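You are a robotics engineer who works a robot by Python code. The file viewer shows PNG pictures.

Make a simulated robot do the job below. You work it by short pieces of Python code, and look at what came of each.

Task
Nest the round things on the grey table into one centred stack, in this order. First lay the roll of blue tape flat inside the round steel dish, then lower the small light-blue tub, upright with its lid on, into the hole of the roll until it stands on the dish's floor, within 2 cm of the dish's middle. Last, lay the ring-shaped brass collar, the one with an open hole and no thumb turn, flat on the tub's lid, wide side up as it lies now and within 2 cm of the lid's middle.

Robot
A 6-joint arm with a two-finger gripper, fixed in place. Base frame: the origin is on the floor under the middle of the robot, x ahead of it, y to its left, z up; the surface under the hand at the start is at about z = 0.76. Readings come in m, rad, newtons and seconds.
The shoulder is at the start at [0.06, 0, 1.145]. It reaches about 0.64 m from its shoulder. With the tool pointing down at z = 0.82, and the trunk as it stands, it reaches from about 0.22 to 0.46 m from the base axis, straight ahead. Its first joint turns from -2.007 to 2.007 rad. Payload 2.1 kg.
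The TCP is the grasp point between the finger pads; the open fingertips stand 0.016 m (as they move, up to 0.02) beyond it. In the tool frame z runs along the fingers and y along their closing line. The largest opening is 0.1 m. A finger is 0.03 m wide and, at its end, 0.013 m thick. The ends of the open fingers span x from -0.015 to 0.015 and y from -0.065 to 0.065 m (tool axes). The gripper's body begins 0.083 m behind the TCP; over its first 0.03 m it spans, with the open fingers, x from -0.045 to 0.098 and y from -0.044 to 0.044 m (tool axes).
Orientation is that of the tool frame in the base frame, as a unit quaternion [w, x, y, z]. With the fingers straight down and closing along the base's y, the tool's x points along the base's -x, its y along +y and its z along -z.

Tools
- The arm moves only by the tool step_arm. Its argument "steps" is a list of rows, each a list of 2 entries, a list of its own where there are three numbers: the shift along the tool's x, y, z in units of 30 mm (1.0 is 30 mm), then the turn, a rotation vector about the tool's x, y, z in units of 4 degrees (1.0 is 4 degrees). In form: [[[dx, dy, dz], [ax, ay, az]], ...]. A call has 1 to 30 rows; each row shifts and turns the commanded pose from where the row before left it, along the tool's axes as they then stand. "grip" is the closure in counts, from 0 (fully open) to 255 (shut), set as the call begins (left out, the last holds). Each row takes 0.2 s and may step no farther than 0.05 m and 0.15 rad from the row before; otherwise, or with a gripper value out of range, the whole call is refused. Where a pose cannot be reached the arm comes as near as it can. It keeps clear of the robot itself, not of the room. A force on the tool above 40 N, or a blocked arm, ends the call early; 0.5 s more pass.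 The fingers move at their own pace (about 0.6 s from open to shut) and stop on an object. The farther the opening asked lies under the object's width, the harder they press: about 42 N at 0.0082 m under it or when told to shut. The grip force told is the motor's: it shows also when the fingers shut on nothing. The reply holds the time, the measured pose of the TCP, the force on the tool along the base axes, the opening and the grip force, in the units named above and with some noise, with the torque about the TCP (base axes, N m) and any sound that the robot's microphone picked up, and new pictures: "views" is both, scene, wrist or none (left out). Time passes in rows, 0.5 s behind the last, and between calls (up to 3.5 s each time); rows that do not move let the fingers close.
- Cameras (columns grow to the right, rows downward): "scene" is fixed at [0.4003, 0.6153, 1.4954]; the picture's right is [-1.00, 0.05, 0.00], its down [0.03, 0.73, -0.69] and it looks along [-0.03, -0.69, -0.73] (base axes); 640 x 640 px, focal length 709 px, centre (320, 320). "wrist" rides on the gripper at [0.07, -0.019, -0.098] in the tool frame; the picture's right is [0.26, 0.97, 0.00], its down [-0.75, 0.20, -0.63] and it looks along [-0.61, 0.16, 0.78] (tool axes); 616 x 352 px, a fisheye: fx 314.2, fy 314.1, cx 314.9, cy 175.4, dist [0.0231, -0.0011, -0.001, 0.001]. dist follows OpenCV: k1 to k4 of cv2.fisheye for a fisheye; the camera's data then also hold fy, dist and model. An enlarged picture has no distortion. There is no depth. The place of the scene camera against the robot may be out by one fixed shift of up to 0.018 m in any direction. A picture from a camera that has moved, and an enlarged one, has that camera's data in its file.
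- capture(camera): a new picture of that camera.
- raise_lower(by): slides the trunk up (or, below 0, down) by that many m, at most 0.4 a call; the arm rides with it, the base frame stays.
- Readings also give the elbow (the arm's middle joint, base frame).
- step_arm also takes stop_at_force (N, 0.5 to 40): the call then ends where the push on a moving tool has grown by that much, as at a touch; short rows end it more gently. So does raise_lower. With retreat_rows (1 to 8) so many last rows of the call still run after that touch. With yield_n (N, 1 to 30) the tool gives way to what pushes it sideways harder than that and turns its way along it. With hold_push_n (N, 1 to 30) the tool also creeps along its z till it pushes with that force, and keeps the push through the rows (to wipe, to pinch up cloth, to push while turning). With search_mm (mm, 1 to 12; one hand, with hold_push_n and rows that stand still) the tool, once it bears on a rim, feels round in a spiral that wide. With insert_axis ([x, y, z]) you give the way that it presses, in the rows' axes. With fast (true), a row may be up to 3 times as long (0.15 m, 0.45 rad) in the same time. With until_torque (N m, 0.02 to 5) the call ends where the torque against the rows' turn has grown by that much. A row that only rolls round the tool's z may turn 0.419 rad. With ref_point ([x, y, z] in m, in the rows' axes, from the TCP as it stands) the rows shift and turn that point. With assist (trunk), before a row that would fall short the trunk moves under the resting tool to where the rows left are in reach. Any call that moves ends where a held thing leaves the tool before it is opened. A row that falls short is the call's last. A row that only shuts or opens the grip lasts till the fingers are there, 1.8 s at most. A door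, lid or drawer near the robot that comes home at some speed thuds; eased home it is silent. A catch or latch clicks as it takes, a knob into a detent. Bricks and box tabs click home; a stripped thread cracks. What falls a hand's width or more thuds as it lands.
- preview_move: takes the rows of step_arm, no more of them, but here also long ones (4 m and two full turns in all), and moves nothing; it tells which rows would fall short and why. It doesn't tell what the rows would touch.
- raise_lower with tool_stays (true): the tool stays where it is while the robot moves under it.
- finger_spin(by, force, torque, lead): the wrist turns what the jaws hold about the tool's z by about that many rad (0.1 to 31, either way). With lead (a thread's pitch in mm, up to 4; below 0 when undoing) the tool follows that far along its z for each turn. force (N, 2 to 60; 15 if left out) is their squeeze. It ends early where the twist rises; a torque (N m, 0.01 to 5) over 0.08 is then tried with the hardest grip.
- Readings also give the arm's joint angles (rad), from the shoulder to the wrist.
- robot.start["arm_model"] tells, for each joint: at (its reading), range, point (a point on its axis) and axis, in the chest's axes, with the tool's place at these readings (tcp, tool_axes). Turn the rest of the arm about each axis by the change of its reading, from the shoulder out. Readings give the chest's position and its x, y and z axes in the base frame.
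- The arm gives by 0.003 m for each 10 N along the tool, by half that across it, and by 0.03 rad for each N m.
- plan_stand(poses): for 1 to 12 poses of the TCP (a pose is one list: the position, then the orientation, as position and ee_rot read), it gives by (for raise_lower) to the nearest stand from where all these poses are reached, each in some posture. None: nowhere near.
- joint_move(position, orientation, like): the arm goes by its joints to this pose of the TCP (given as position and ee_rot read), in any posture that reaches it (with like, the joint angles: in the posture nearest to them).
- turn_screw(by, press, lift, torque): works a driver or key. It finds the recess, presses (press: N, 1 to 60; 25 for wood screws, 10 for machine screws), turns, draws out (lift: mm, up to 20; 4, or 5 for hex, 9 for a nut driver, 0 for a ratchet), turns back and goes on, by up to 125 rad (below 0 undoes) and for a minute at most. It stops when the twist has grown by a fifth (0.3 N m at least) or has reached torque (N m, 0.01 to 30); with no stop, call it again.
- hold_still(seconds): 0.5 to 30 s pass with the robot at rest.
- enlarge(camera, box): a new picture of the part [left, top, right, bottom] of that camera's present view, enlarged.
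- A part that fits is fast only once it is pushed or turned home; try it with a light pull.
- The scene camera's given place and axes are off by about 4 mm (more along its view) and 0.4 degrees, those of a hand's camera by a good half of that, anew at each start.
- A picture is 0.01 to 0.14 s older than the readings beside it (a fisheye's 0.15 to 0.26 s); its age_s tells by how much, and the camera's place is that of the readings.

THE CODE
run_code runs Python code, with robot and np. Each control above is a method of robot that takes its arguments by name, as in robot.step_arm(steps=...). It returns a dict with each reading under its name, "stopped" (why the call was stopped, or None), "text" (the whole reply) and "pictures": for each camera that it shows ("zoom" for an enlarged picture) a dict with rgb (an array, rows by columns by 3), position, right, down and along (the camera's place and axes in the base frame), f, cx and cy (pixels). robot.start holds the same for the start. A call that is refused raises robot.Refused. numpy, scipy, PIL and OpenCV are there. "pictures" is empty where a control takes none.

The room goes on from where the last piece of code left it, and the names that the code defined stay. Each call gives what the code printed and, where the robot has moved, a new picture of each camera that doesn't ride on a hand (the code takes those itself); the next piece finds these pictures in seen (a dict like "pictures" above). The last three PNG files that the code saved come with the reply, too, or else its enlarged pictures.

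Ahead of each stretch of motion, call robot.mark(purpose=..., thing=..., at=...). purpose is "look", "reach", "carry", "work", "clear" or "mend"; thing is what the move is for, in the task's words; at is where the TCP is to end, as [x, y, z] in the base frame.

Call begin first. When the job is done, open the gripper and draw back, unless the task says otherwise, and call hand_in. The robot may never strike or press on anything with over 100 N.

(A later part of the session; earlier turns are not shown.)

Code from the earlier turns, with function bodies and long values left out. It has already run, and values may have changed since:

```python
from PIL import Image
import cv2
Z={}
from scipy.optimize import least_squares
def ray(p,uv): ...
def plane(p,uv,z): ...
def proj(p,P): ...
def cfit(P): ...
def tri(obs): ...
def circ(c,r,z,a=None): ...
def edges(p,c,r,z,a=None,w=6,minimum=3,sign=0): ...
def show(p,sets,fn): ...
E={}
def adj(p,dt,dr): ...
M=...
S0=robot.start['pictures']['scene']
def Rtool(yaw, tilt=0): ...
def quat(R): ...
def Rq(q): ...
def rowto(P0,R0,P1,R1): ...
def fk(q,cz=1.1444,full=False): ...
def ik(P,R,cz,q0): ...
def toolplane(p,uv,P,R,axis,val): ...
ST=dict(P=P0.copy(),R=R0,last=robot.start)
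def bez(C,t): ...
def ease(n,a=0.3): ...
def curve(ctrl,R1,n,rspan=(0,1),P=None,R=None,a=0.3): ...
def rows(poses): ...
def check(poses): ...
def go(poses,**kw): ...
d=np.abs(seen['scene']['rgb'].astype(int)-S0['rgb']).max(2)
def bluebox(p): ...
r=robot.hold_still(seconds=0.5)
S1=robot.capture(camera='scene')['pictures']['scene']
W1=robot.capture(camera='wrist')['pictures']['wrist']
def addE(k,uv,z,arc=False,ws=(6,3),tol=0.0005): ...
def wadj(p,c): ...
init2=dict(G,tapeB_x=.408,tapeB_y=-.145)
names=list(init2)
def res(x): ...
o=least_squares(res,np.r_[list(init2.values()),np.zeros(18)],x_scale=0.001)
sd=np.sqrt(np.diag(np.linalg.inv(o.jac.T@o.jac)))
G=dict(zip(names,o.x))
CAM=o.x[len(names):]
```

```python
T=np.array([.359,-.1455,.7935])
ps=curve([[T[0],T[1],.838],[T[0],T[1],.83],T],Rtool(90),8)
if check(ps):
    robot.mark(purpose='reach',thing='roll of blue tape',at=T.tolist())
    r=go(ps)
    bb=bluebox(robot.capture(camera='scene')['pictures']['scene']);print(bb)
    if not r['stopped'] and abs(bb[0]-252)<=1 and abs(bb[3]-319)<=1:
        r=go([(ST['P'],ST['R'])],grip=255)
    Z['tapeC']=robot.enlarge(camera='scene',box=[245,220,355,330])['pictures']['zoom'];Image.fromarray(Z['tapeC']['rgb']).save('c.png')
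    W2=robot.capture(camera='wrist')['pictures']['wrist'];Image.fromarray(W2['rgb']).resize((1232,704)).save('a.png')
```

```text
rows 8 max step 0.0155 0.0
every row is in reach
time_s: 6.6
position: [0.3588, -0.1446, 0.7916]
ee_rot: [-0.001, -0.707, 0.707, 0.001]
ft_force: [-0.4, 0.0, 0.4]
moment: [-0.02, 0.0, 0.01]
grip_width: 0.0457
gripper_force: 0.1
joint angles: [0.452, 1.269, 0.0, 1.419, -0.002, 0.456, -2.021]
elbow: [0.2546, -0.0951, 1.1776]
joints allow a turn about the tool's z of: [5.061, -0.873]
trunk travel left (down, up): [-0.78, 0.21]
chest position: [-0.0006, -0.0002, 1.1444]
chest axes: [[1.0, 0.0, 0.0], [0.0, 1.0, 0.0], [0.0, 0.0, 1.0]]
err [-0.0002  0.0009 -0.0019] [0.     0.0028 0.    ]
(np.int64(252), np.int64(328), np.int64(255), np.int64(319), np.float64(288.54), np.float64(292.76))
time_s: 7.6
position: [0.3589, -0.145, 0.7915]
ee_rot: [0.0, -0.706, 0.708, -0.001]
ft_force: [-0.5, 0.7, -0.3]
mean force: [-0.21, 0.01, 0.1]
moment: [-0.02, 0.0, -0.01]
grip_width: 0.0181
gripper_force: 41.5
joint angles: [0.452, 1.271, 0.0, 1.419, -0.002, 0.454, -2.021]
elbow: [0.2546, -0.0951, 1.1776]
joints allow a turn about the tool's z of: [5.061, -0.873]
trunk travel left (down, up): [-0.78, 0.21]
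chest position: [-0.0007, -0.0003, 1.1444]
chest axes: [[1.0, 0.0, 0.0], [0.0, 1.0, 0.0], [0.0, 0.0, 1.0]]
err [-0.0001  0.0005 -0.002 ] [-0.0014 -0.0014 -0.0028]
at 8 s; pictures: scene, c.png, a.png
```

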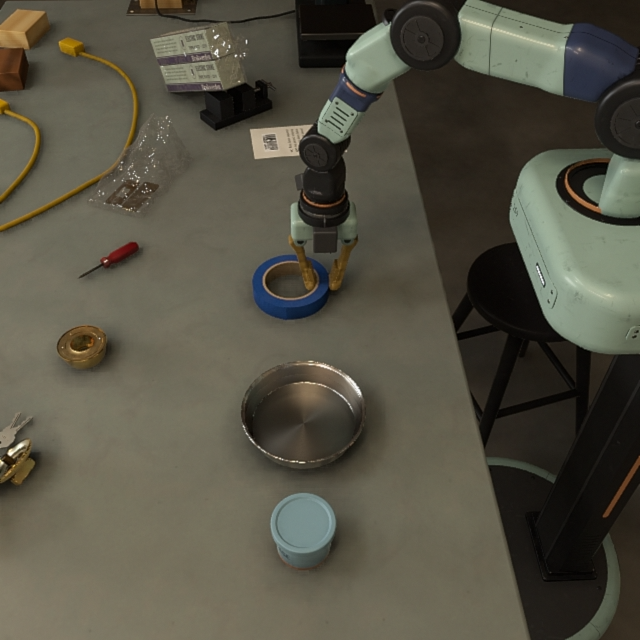

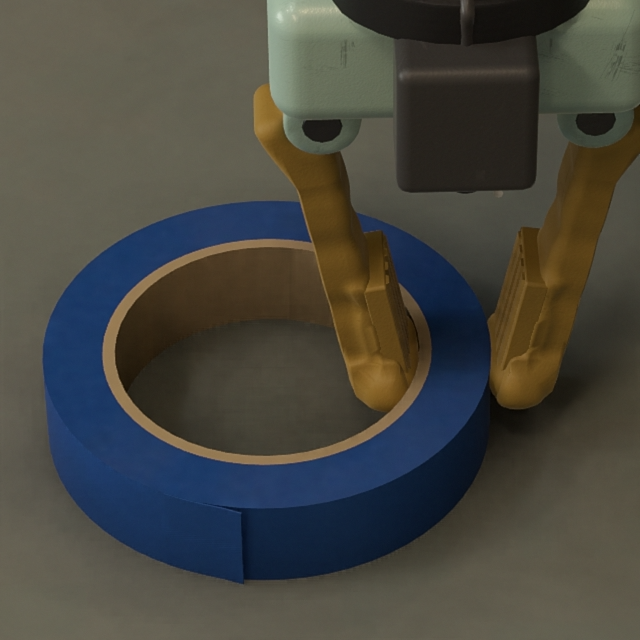

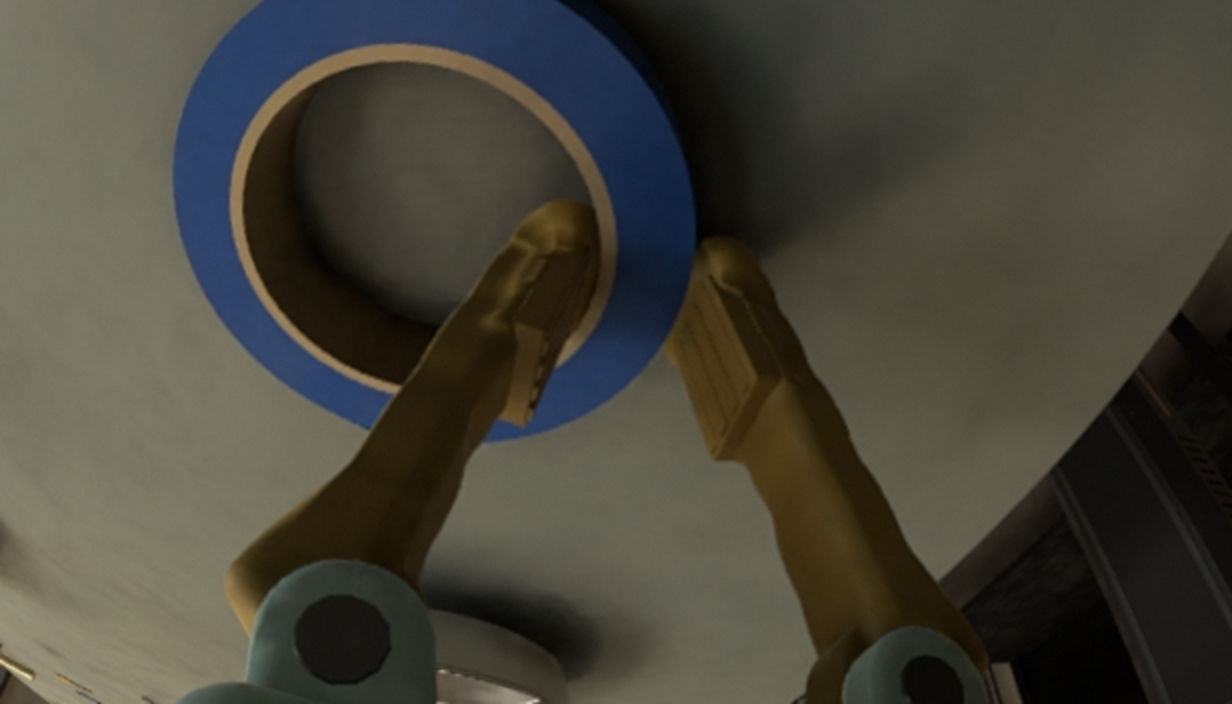

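```python
def cal(p):
    return adj(p,CAM[:3],CAM[3:6]) if p['position'][2]>1.45 else wadj(p,CAM)
def fit3(p,c,r,z,a=None,ws=(10,5,3),tilt=False,minimum=2):
    p=cal(p);x=np.array([c[0],c[1],z])
    for w in ws:
        e=edges(p,x[:2],r,x[2],a,w=w,minimum=minimum)
        def f(x):
            P=plane(p,e,x[2]);return np.hypot(P[:,0]-x[0],P[:,1]-x[1])-r
        o=least_squares(f,x,loss='cauchy',f_scale=0.0003);x=o.x
    return x,e[np.abs(o.fun)<.0005]
x,e=fit3(W2,(.406,-.146),G['tape_ri'],.7865,ws=(5,3,2));print('tape in hand',x,x-np.array(ST['last']['position']),len(e))
A=ST['P'].copy();T=np.array([.354,.098,.85])
ps=curve([A+[0,0,.09],[A[0],-.09,.895],[T[0],T[1],.905],T],Rtool(90),14)
print(np.array([p for p,_ in ps]))
if check(ps):
    robot.mark(purpose='carry',thing='roll of blue tape',at=[.354,.098,.804])
    r=go(ps)
    Z['dishC']=robot.enlarge(camera='scene',box=[225,310,395,480])['pictures']['zoom'];Image.fromarray(Z['dishC']['rgb']).save('c.png')
    W3=robot.capture(camera='wrist')['pictures']['wrist'];Image.fromarray(W3['rgb']).resize((1232,704)).save('a.png')
```

```text
tape in hand [ 0.4044 -0.1458  0.7859] [ 0.0455 -0.0008 -0.0056] 74
[[ 0.359  -0.1455  0.7973]
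 [ 0.359  -0.1448  0.8086]
 [ 0.359  -0.1413  0.8272]
 [ 0.3588 -0.129   0.8505]
 [ 0.3585 -0.104   0.8698]
 [ 0.3579 -0.0742  0.8806]
 [ 0.3573 -0.0429  0.8862]
 [ 0.3566 -0.0111  0.8883]
 [ 0.3559  0.0207  0.8873]
 [ 0.3552  0.0522  0.8828]
 [ 0.3545  0.0774  0.8747]
 [ 0.3541  0.0927  0.8638]
 [ 0.354   0.0977  0.8538]
 [ 0.354   0.098   0.85  ]]
rows 14 max step 0.0318 0.0
every row is in reach
time_s: 10.9
position: [0.3542, 0.0976, 0.8504]
ee_rot: [0.0, -0.707, 0.707, 0.0]
ft_force: [0.2, -0.4, -1.0]
moment: [0.0, 0.08, 0.04]
grip_width: 0.0181
gripper_force: 41.9
joint angles: [-0.319, 0.988, 0.0, 1.721, 0.002, 0.436, -1.253]
elbow: [0.2503, 0.062, 1.2408]
joints allow a turn about the tool's z of: [4.189, -1.745]
trunk travel left (down, up): [-0.78, 0.21]
chest position: [-0.0006, -0.0, 1.1444]
chest axes: [[1.0, 0.0, -0.0001], [0.0, 1.0, -0.0003], [0.0001, 0.0003, 1.0]]
err [ 0.0002 -0.0004  0.0004] [0. 0. 0.]
at 11 s; pictures: scene, c.png, a.png
```

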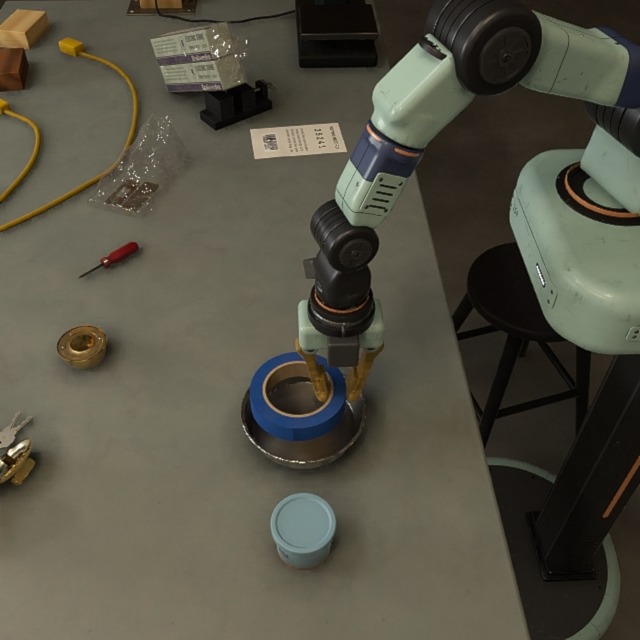

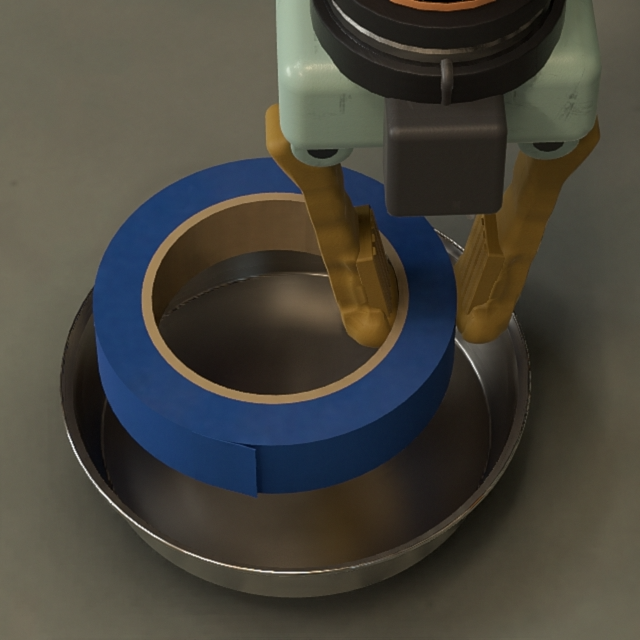

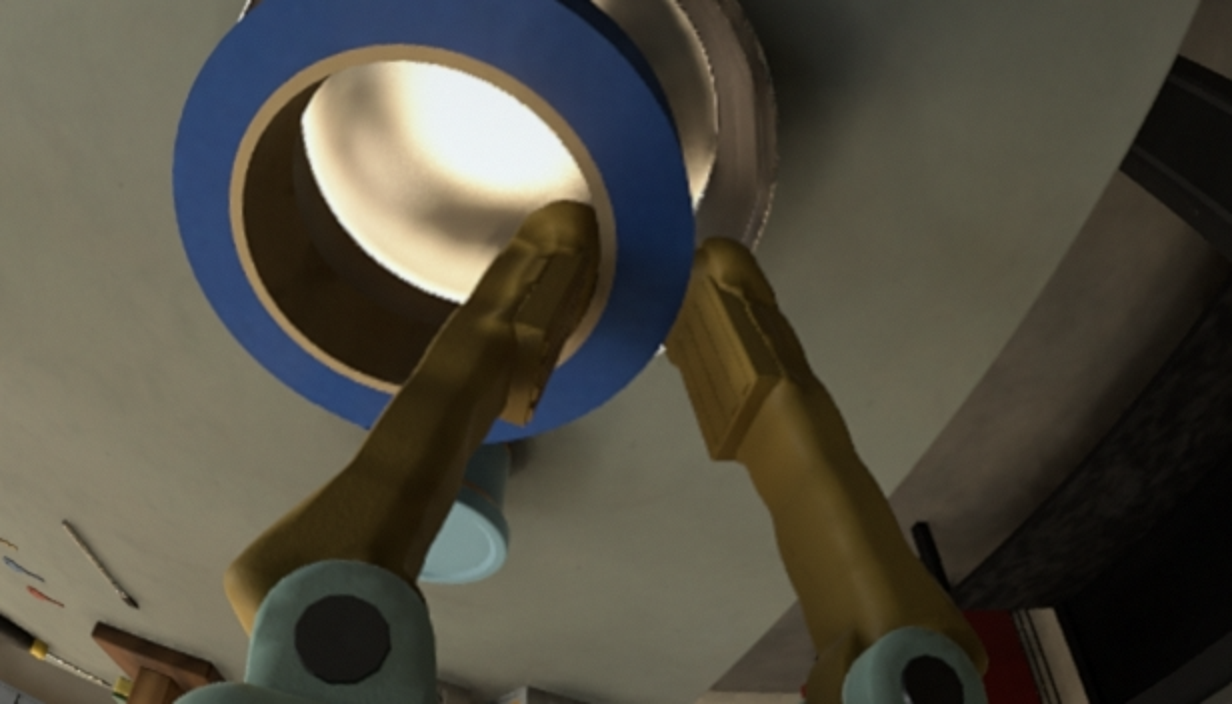

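```python
p=cal(Z['dishC'])
def fitz(p,c,r,z,a=None,ws=(8,4,3),minimum=2):
    f=[c[0],c[1],r]
    for w in ws:
        e=edges(p,f[:2],f[2],z,a,w=w,minimum=minimum);f=cfit(plane(p,e,z))
    return f,e
for z in (.8440,.8455): print('tape',z,fitz(p,(.40,.097),G['tape_ri'],z)[0],fitz(p,(.40,.097),G['tape_ro'],z)[0])
print('dish',fitz(p,(G['dish_x'],G['dish_y']),G['dish_rr'],G['dish_zr'])[0])
Pm=np.array(ST['last']['position']);Rm=Rq(ST['last']['ee_rot'])
o=toolplane(p,[(485,342),(503,333),(511,320),(519,295),(530,265)],Pm,Rm,0,-.011);print(Pm+Rm.apply(o))
print(fit3(W3,(.3997,.097),G['tape_ri'],.845,ws=(5,3,2))[0])
q=cal(W3)
im=show(W3,[proj(q,circ((G['dish_x'],G['dish_y']),G['dish_rr'],G['dish_zr'])[::3]),proj(q,circ((G['dish_x'],G['dish_y']),G['dish_rf'],G['dish_zf'])[::3]),proj(q,circ((G['tub_x'],G['tub_y']),G['tub_rl'],G['tub_zl'])[::6])],None)
Image.fromarray(im).resize((1232,704)).save('a.png')
```

```text
tape 0.844 [0.4001 0.0965 0.0395 0.0004] [0.4014 0.0981 0.0558 0.0002]
tape 0.8455 [0.4004 0.0975 0.0395 0.0003] [0.4014 0.0992 0.0557 0.0002]
dish [0.3952 0.0965 0.0747 0.0004]
[[0.3369 0.1086 0.8302]
 [0.3316 0.1086 0.8345]
 [0.3294 0.1086 0.8409]
 [0.3276 0.1086 0.8531]
 [0.3251 0.1086 0.8675]]
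[0.4009 0.099  0.8417]
at 11 s; pictures: a.png
```

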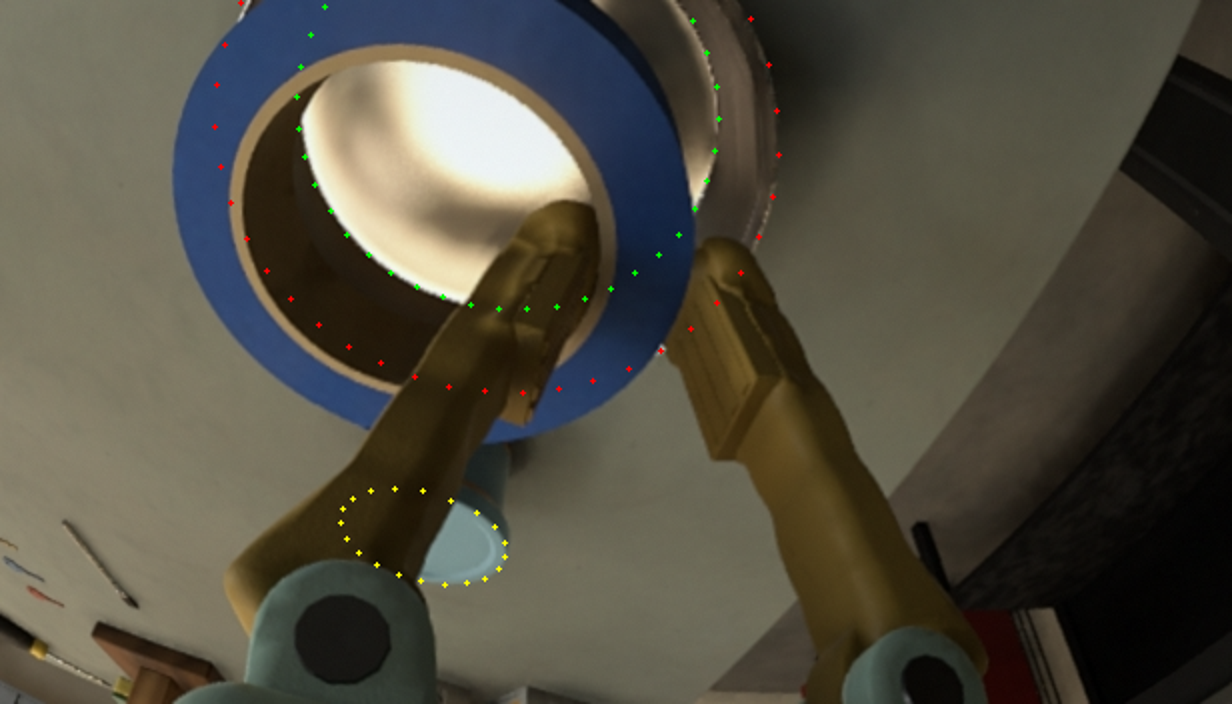

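```python
zs=[.846,.841,.836,.831,.826,.821,.816,.812,.809,.8072,.806,.805]
ps=[(np.array([.3535,.0974,z]),Rtool(90)) for z in zs]
robot.mark(purpose='carry',thing='roll of blue tape',at=[.3535,.0974,.804])
r=go(ps,stop_at_force=3)
Z['dishC']=robot.enlarge(camera='scene',box=[230,335,380,485])['pictures']['zoom'];Image.fromarray(Z['dishC']['rgb']).save('c.png')
W4=robot.capture(camera='wrist')['pictures']['wrist'];Image.fromarray(W4['rgb']).resize((1232,704)).save('a.png')
```

```text
time_s: 13.9
position: [0.3543, 0.0974, 0.8056]
ee_rot: [0.0, -0.706, 0.708, -0.001]
ft_force: [0.3, -0.9, 0.6]
moment: [-0.01, -0.02, 0.01]
grip_width: 0.0181
gripper_force: 42.0
joint angles: [-0.319, 1.157, 0.0, 1.63, -0.002, 0.356, -1.25]
elbow: [0.2617, 0.0702, 1.2037]
joints allow a turn about the tool's z of: [4.189, -1.745]
trunk travel left (down, up): [-0.78, 0.21]
chest position: [-0.0008, -0.0001, 1.1444]
chest axes: [[1.0, 0.0, 0.0001], [0.0, 1.0, -0.0001], [-0.0001, 0.0001, 1.0]]
stopped in row 12: the force on the tool changed by as much as was asked; the commanded pose now lies on the row's line, as far along as the tool got
err [0.0008 0.     0.0006] [-0.0014 -0.0014 -0.0028]
at 14 s; pictures: scene, c.png, a.png
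```

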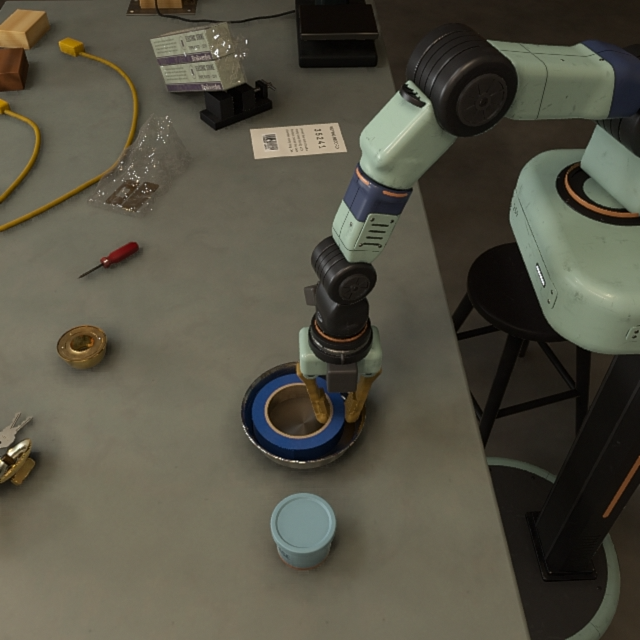

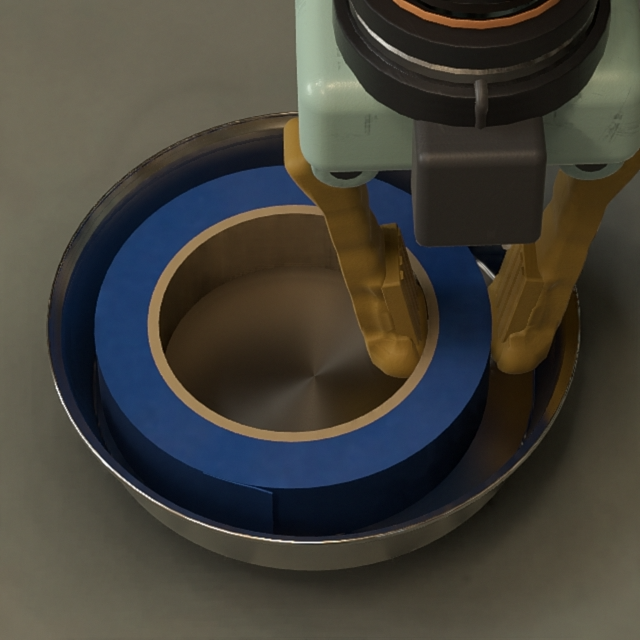

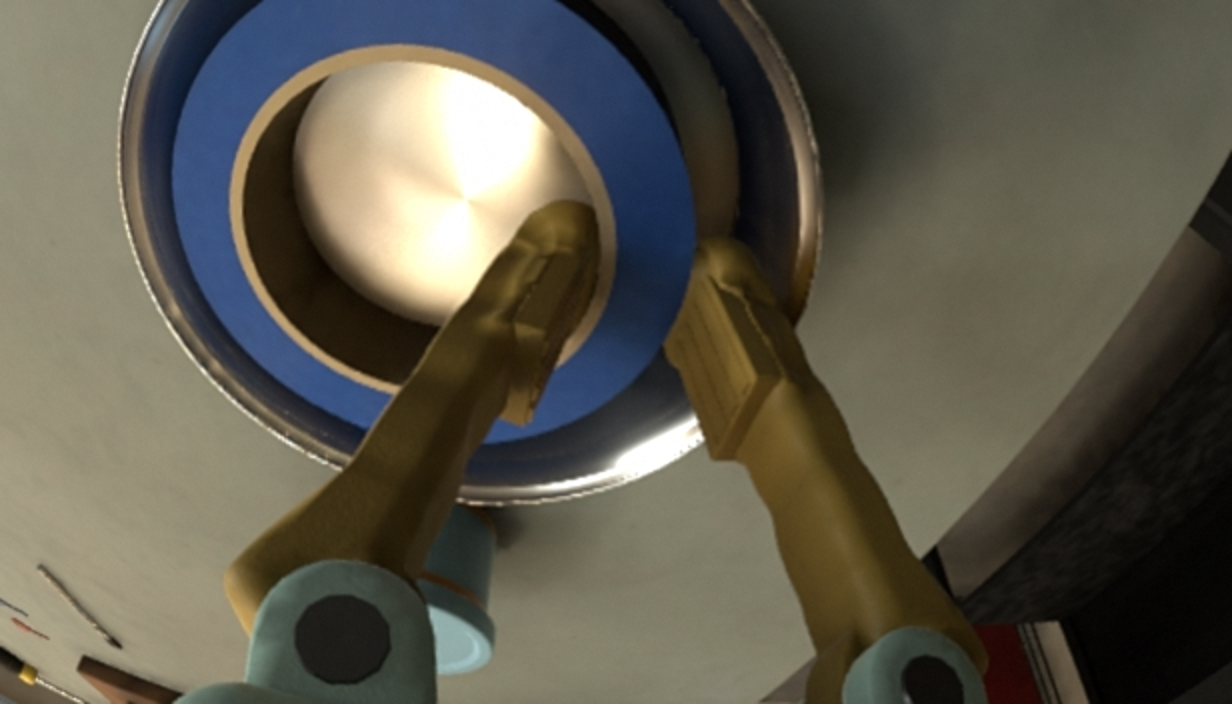

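```python
ST.update(P=np.array([.3535,.0974,.8056]),R=Rtool(90))
RT=Rtool(70,-13)
for z in (.81,.85,.89): print(ik(np.array([.4005,.25,z]),RT,1.1444,ST['last']['joint angles']))
A=ST['P'].copy()
robot.mark(purpose='clear',thing='roll of blue tape',at=[.354,.0974,.835])
r=go([(A,Rtool(90))],grip=198)
if r['grip_width']>.0205:
    r=go([(A+[0,0,d],Rtool(90)) for d in (.004,.014,.030)])
    T=np.array([.4005,.250,.85])
    ps=curve([[.356,.11,.875],[.40,.24,.885],T],RT,10,rspan=(0,.9))
    if not r['stopped'] and check(ps):
        robot.mark(purpose='reach',thing='small light-blue tub',at=[.4005,.25,.812])
        r=go(ps,grip=10)
Z['tubC']=robot.enlarge(camera='scene',box=[215,410,395,590])['pictures']['zoom'];Image.fromarray(Z['tubC']['rgb']).save('c.png')
W5=robot.capture(camera='wrist')['pictures']['wrist']
Image.fromarray(show(W5,[proj(cal(W5),circ((G['tub_x'],G['tub_y']),G['tub_rl'],G['tub_zl'])[::6])],None)).resize((1232,704)).save('a.png')
```

```text
(array([-0.5616,  1.4177,  0.    ,  0.9539,  0.2451,  0.6039, -0.8506]), np.float64(4.5875660382699994e-10))
(array([-0.5617,  1.2565,  0.    ,  1.0867,  0.2356,  0.6315, -0.8389]), np.float64(7.524165114751907e-08))
(array([-0.5617,  1.1202,  0.    ,  1.1586,  0.217 ,  0.6943, -0.8154]), np.float64(1.0310340524134262e-08))
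time_s: 14.6
position: [0.3543, 0.0978, 0.8058]
ee_rot: [0.0, -0.707, 0.707, -0.001]
ft_force: [1.0, 0.8, -0.3]
mean force: [0.71, 0.13, 0.54]
moment: [-0.02, 0.0, 0.03]
grip_width: 0.0225
gripper_force: 0.0
joint angles: [-0.321, 1.155, 0.0, 1.632, -0.002, 0.354, -1.248]
elbow: [0.2617, 0.0702, 1.2037]
joints allow a turn about the tool's z of: [4.189, -1.745]
trunk travel left (down, up): [-0.78, 0.21]
chest position: [-0.0005, -0.0, 1.1444]
chest axes: [[1.0, 0.0, -0.0002], [0.0, 1.0, -0.0003], [0.0002, 0.0003, 1.0]]
err [0.0008 0.0004 0.0002] [-0.0014 -0.0014  0.    ]
time_s: 15.6
position: [0.3536, 0.0977, 0.8351]
ee_rot: [0.001, -0.706, 0.708, -0.001]
ft_force: [-0.4, 0.7, -0.3]
moment: [0.0, 0.0, 0.03]
grip_width: 0.0229
gripper_force: 0.1
joint angles: [-0.321, 1.035, 0.0, 1.705, -0.002, 0.4, -1.248]
elbow: [0.2518, 0.0623, 1.2307]
joints allow a turn about the tool's z of: [4.189, -1.745]
trunk travel left (down, up): [-0.78, 0.21]
chest position: [-0.0009, -0.0002, 1.1444]
chest axes: [[1.0, 0.0, 0.0002], [0.0, 1.0, -0.0001], [-0.0002, 0.0001, 1.0]]
err [ 0.0001  0.0003 -0.0005] [-0.     -0.0028 -0.0028]
rows 10 max step 0.0254 0.066
every row is in reach
time_s: 18.1
position: [0.4005, 0.2493, 0.8517]
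ee_rot: [0.094, -0.571, 0.813, 0.063]
ft_force: [0.2, 0.2, -0.5]
moment: [0.0, -0.02, 0.0]
grip_width: 0.0957
gripper_force: 0.0
joint angles: [-0.562, 1.251, 0.0, 1.091, 0.232, 0.632, -0.84]
elbow: [0.243, 0.1149, 1.1851]
joints allow a turn about the tool's z of: [3.84, -2.094]
trunk travel left (down, up): [-0.78, 0.21]
chest position: [-0.0007, -0.0001, 1.1444]
chest axes: [[1.0, 0.0, 0.0], [0.0, 1.0, -0.0002], [0.0, 0.0002, 1.0]]
err [ 0.     -0.0007  0.0017] [-0.0018 -0.0046  0.0023]
at 18 s; pictures: scene, c.png, a.png
```

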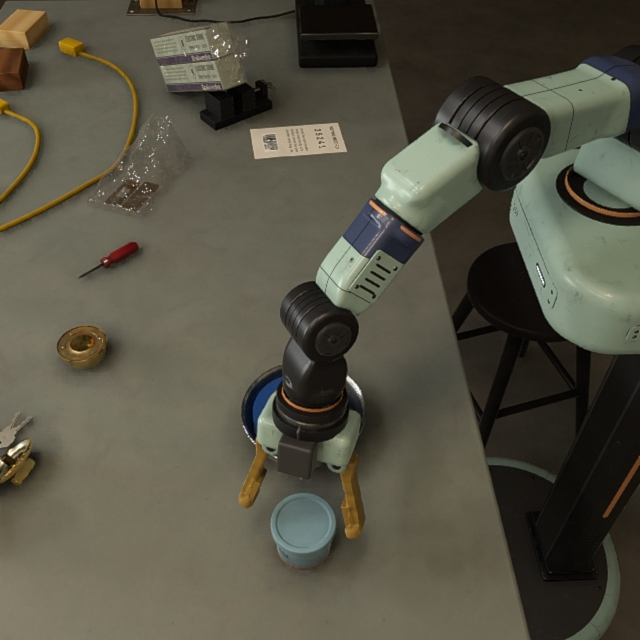

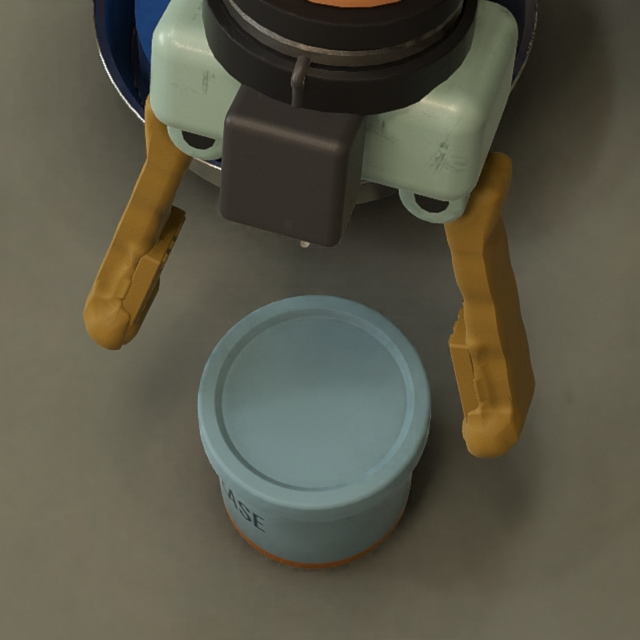

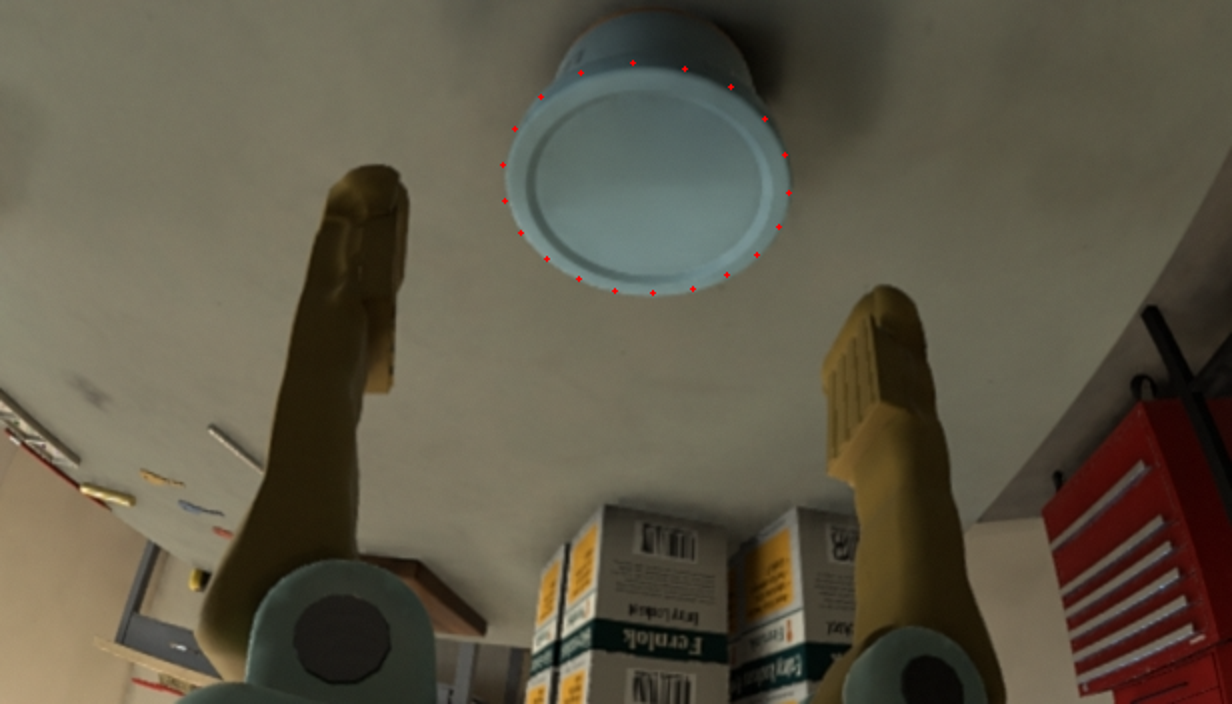

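```python
T=np.array([.4002,.2505,.8115])
ps=curve([T],RT,4)
if check(ps):
    robot.mark(purpose='reach',thing='small light-blue tub',at=T.tolist())
    r=go(ps)
    if not r['stopped']: r=go([(T,RT)],grip=99)
Z['tubC']=robot.enlarge(camera='scene',box=[235,445,375,585])['pictures']['zoom'];Image.fromarray(Z['tubC']['rgb']).save('c.png')
W6=robot.capture(camera='wrist')['pictures']['wrist']
Image.fromarray(show(W6,[proj(cal(W6),circ((G['tub_x'],G['tub_y']),G['tub_ri'],G['tub_zi'])[::6])],None)).resize((1232,704)).save('a.png')
```

```text
rows 4 max step 0.0136 0.0
every row is in reach
time_s: 19.2
position: [0.4012, 0.2491, 0.8127]
ee_rot: [0.093, -0.571, 0.813, 0.063]
ft_force: [-0.3, 0.2, -0.3]
moment: [-0.03, 0.04, -0.02]
grip_width: 0.0957
gripper_force: 0.1
joint angles: [-0.56, 1.412, 0.0, 0.955, 0.241, 0.607, -0.852]
elbow: [0.2458, 0.1128, 1.1506]
joints allow a turn about the tool's z of: [3.84, -2.094]
trunk travel left (down, up): [-0.78, 0.21]
chest position: [-0.0006, -0.0, 1.1444]
chest axes: [[1.0, 0.0, -0.0001], [0.0, 1.0, -0.0003], [0.0001, 0.0003, 1.0]]
err [ 0.001  -0.0014  0.0012] [-0.0029 -0.0029  0.0024]
time_s: 20.8
position: [0.4013, 0.2495, 0.8127]
ee_rot: [0.093, -0.569, 0.815, 0.064]
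ft_force: [-0.5, -0.2, 0.5]
mean force: [-0.38, 0.02, 0.45]
moment: [-0.02, -0.02, -0.01]
grip_width: 0.0699
gripper_force: 41.3
joint angles: [-0.562, 1.414, 0.0, 0.953, 0.237, 0.607, -0.841]
elbow: [0.2461, 0.1178, 1.1483]
joints allow a turn about the tool's z of: [3.84, -2.094]
trunk travel left (down, up): [-0.78, 0.21]
chest position: [-0.0007, -0.0001, 1.1444]
chest axes: [[1.0, 0.0, 0.0], [0.0, 1.0, -0.0002], [0.0, 0.0002, 1.0]]
err [ 0.0011 -0.001   0.0012] [-0.0012 -0.0012 -0.0029]
at 21 s; pictures: scene, c.png, a.png
```

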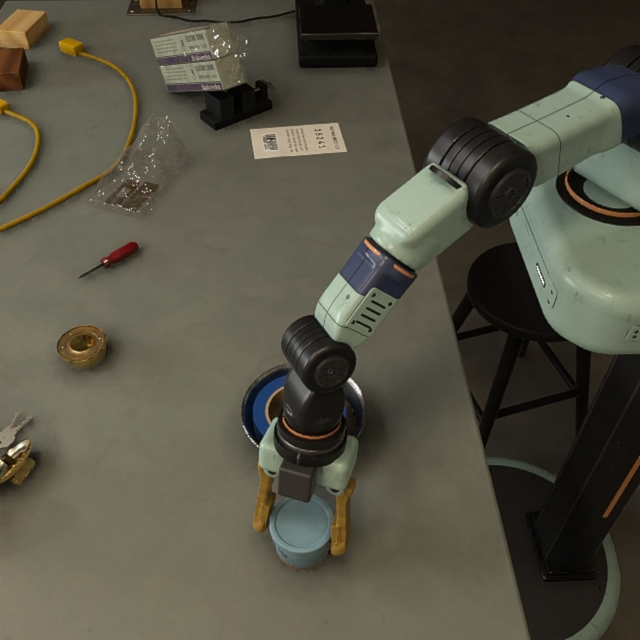

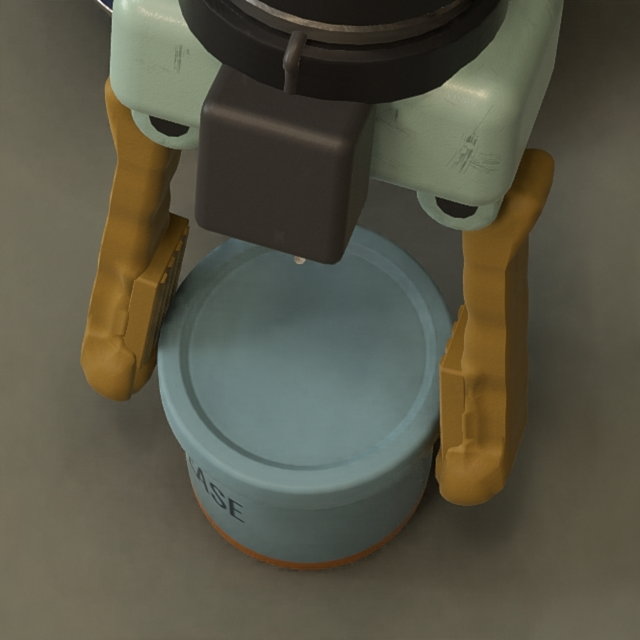

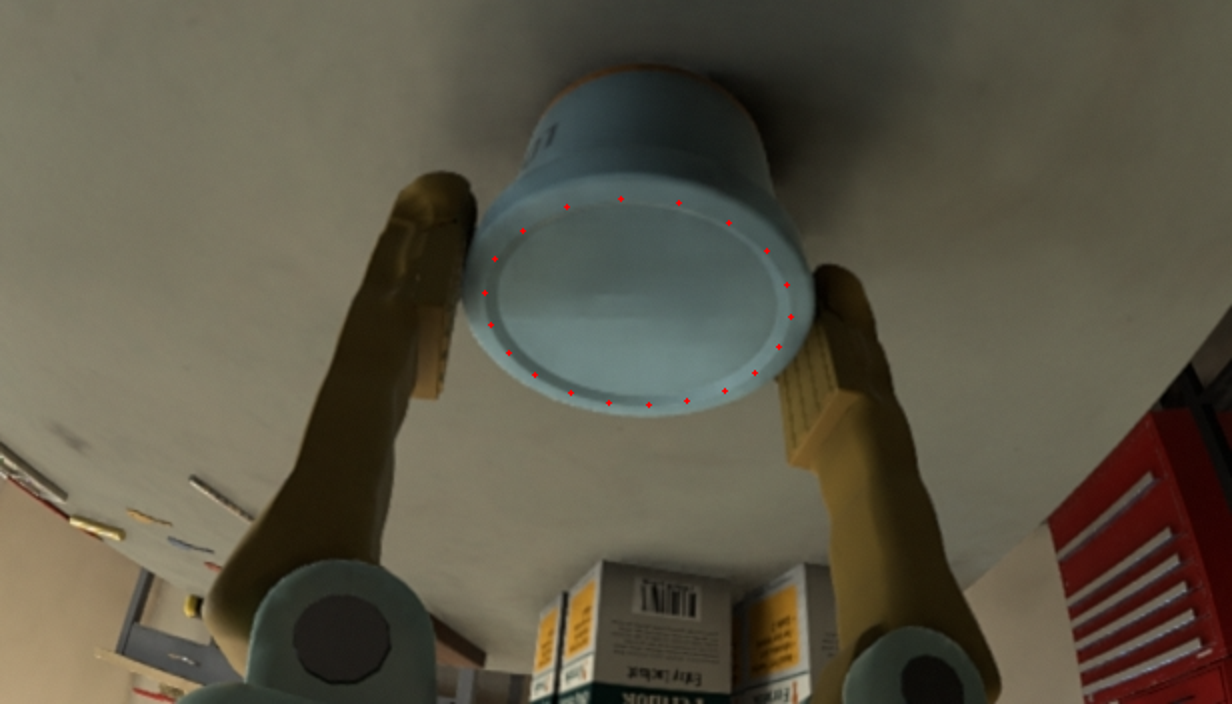

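```python
A=ST['P'].copy();RT2=Rtool(90,-13)
T=np.array([.4005,.0968,.868])
ps=curve([A+[0,0,.085],[.40,.21,.905],[T[0],T[1],.91],T],RT2,11,rspan=(.15,.95))
print(np.array([p for p,_ in ps]))
if check(ps):
    robot.mark(purpose='carry',thing='small light-blue tub',at=[.4005,.0968,.8265])
    r=go(ps)
Z['dishD']=robot.enlarge(camera='scene',box=[220,310,390,480])['pictures']['zoom'];Image.fromarray(Z['dishD']['rgb']).save('c.png')
W7=robot.capture(camera='wrist')['pictures']['wrist']
Image.fromarray(show(W7,[proj(cal(W7),circ((.401,.0975),G['tape_ri'],.7995)[::4])],None)).resize((1232,704)).save('a.png')
```

```text
[[0.4002 0.2505 0.8158]
 [0.4002 0.2497 0.8289]
 [0.4002 0.2457 0.8501]
 [0.4002 0.2316 0.8748]
 [0.4002 0.2077 0.8903]
 [0.4002 0.1799 0.8971]
 [0.4003 0.1513 0.898 ]
 [0.4004 0.1231 0.8932]
 [0.4005 0.104  0.8832]
 [0.4005 0.0973 0.8723]
 [0.4005 0.0968 0.868 ]]
rows 11 max step 0.0286 0.056
every row is in reach
time_s: 23.5
position: [0.4004, 0.0974, 0.8692]
ee_rot: [-0.079, 0.703, -0.702, -0.08]
ft_force: [0.4, -0.2, 0.2]
moment: [-0.02, 0.02, -0.01]
grip_width: 0.0699
gripper_force: 41.2
joint angles: [-0.138, 1.037, 0.0, 1.491, 0.391, 0.621, -1.752]
elbow: [0.2598, 0.0282, 1.2319]
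joints allow a turn about the tool's z of: [4.712, -1.222]
trunk travel left (down, up): [-0.78, 0.21]
chest position: [-0.0005, -0.0001, 1.1444]
chest axes: [[1.0, 0.0, -0.0002], [0.0, 1.0, -0.0002], [0.0002, 0.0002, 1.0]]
err [-0.0001  0.0006  0.0012] [-0.0015  0.0012  0.0016]
at 24 s; pictures: scene, c.png, a.png
```

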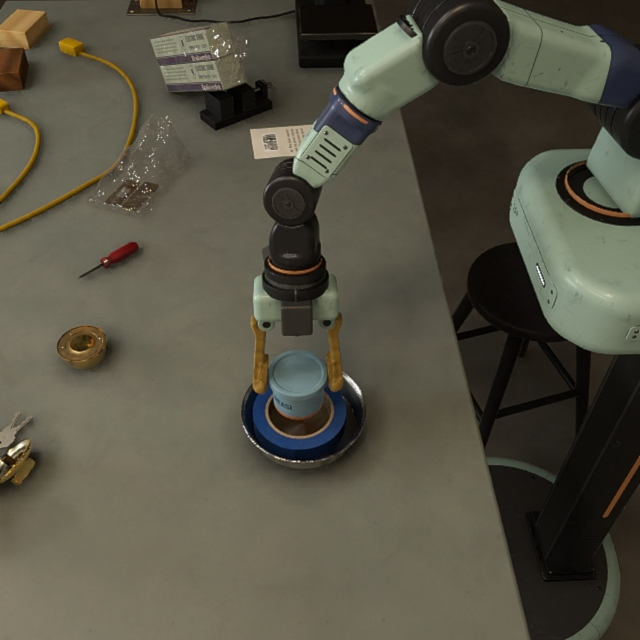

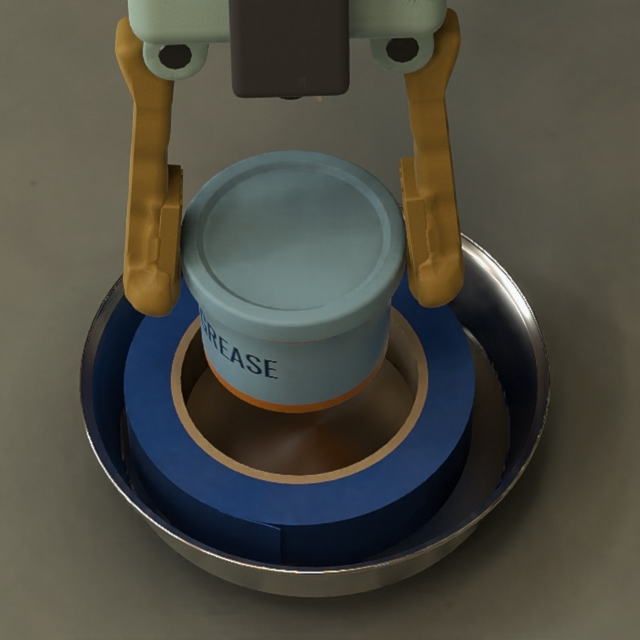

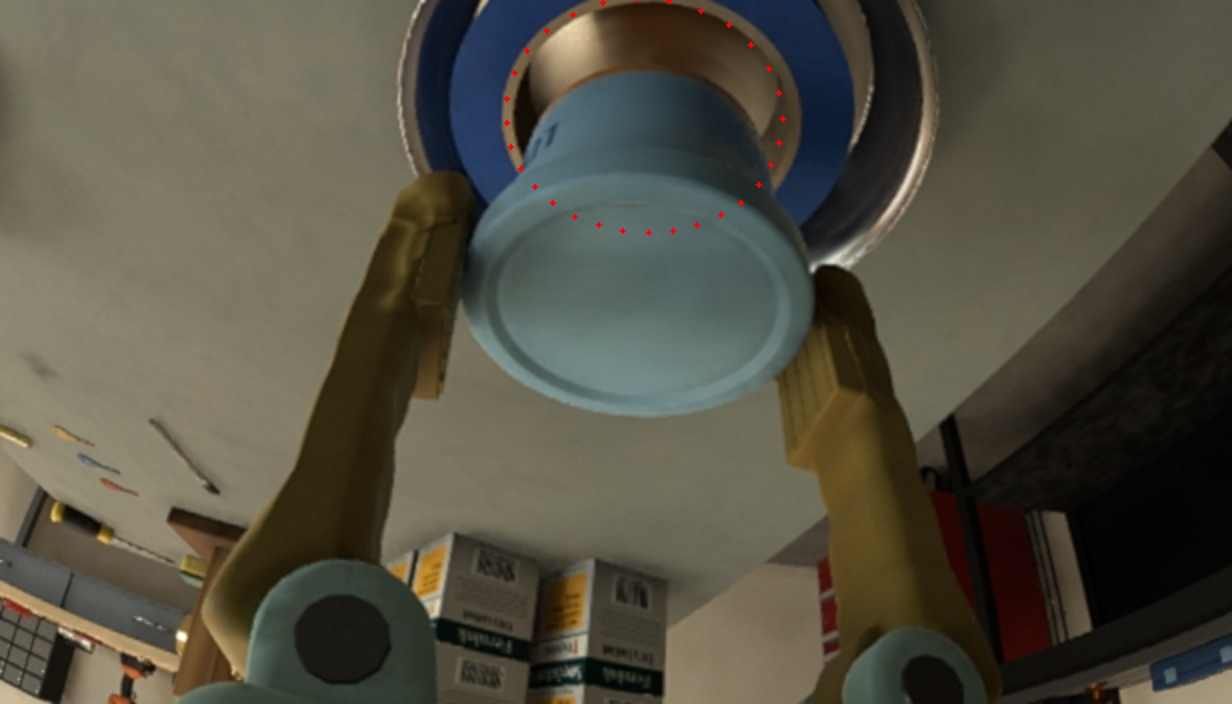

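```python
p=cal(Z['dishD'])
print('hole',cfit(plane(p,[(181,385),(300,475),(417,388),(210,442),(385,446)],.7995)))
print('tape outer',fitz(p,(.40,.097),G['tape_ro'],.7995,a=np.linspace(-.5,3.6,50),ws=(5,3))[0])
dz=.8692-.8127
print('tub lid',fitz(p,(.40,.098),G['tub_ri'],G['tub_zi']+dz,ws=(4,3),minimum=1)[0])
print('tub bottom',cfit(plane(p,[(296,413),(225,388),(360,391),(260,407),(335,405)],G['zt']+dz)))
print('dish',fitz(p,(G['dish_x'],G['dish_y']),G['dish_rr'],G['dish_zr'])[0])
```

```text
hole [0.4    0.0963 0.0378 0.0002]
tape outer [0.4002 0.0961 0.0561 0.0001]
tub lid [0.3997 0.0977 0.0288 0.0003]
tub bottom [0.4011 0.0945 0.0294 0.0001]
dish [0.3953 0.0965 0.0745 0.0002]
at 24 s; pictures: none, as the robot has not moved
```

```python
zs=[.864,.859,.854,.849,.844,.839,.834,.8305,.8283,.827,.826,.825,.8242]
ps=[(np.array([max(.3992,.4005-.0005*(i+1)),.0964,z]),RT2) for i,z in enumerate(zs)]
robot.mark(purpose='carry',thing='small light-blue tub',at=[.3992,.0964,.826])
r=go(ps,stop_at_force=3)
Z['dishD']=robot.enlarge(camera='scene',box=[230,335,380,485])['pictures']['zoom'];Image.fromarray(Z['dishD']['rgb']).save('c.png')
W8=robot.capture(camera='wrist')['pictures']['wrist'];Image.fromarray(W8['rgb']).resize((1232,704)).save('a.png')
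```

```text
time_s: 26.9
position: [0.4013, 0.0974, 0.8253]
ee_rot: [-0.079, 0.703, -0.702, -0.08]
ft_force: [0.7, -0.9, 0.2]
moment: [-0.03, -0.02, 0.02]
grip_width: 0.0699
gripper_force: 41.1
joint angles: [-0.14, 1.189, 0.0, 1.417, 0.44, 0.548, -1.812]
elbow: [0.2676, 0.0286, 1.2007]
joints allow a turn about the tool's z of: [4.712, -1.222]
trunk travel left (down, up): [-0.78, 0.21]
chest position: [-0.0008, -0.0002, 1.1444]
chest axes: [[1.0, 0.0, 0.0001], [0.0, 1.0, -0.0001], [-0.0001, 0.0001, 1.0]]
stopped in row 13: the force on the tool changed by as much as was asked; the commanded pose now lies on the row's line, as far along as the tool got
err [0.0021 0.001  0.0011] [-0.0015  0.0012  0.0016]
at 27 s; pictures: scene, c.png, a.png
```

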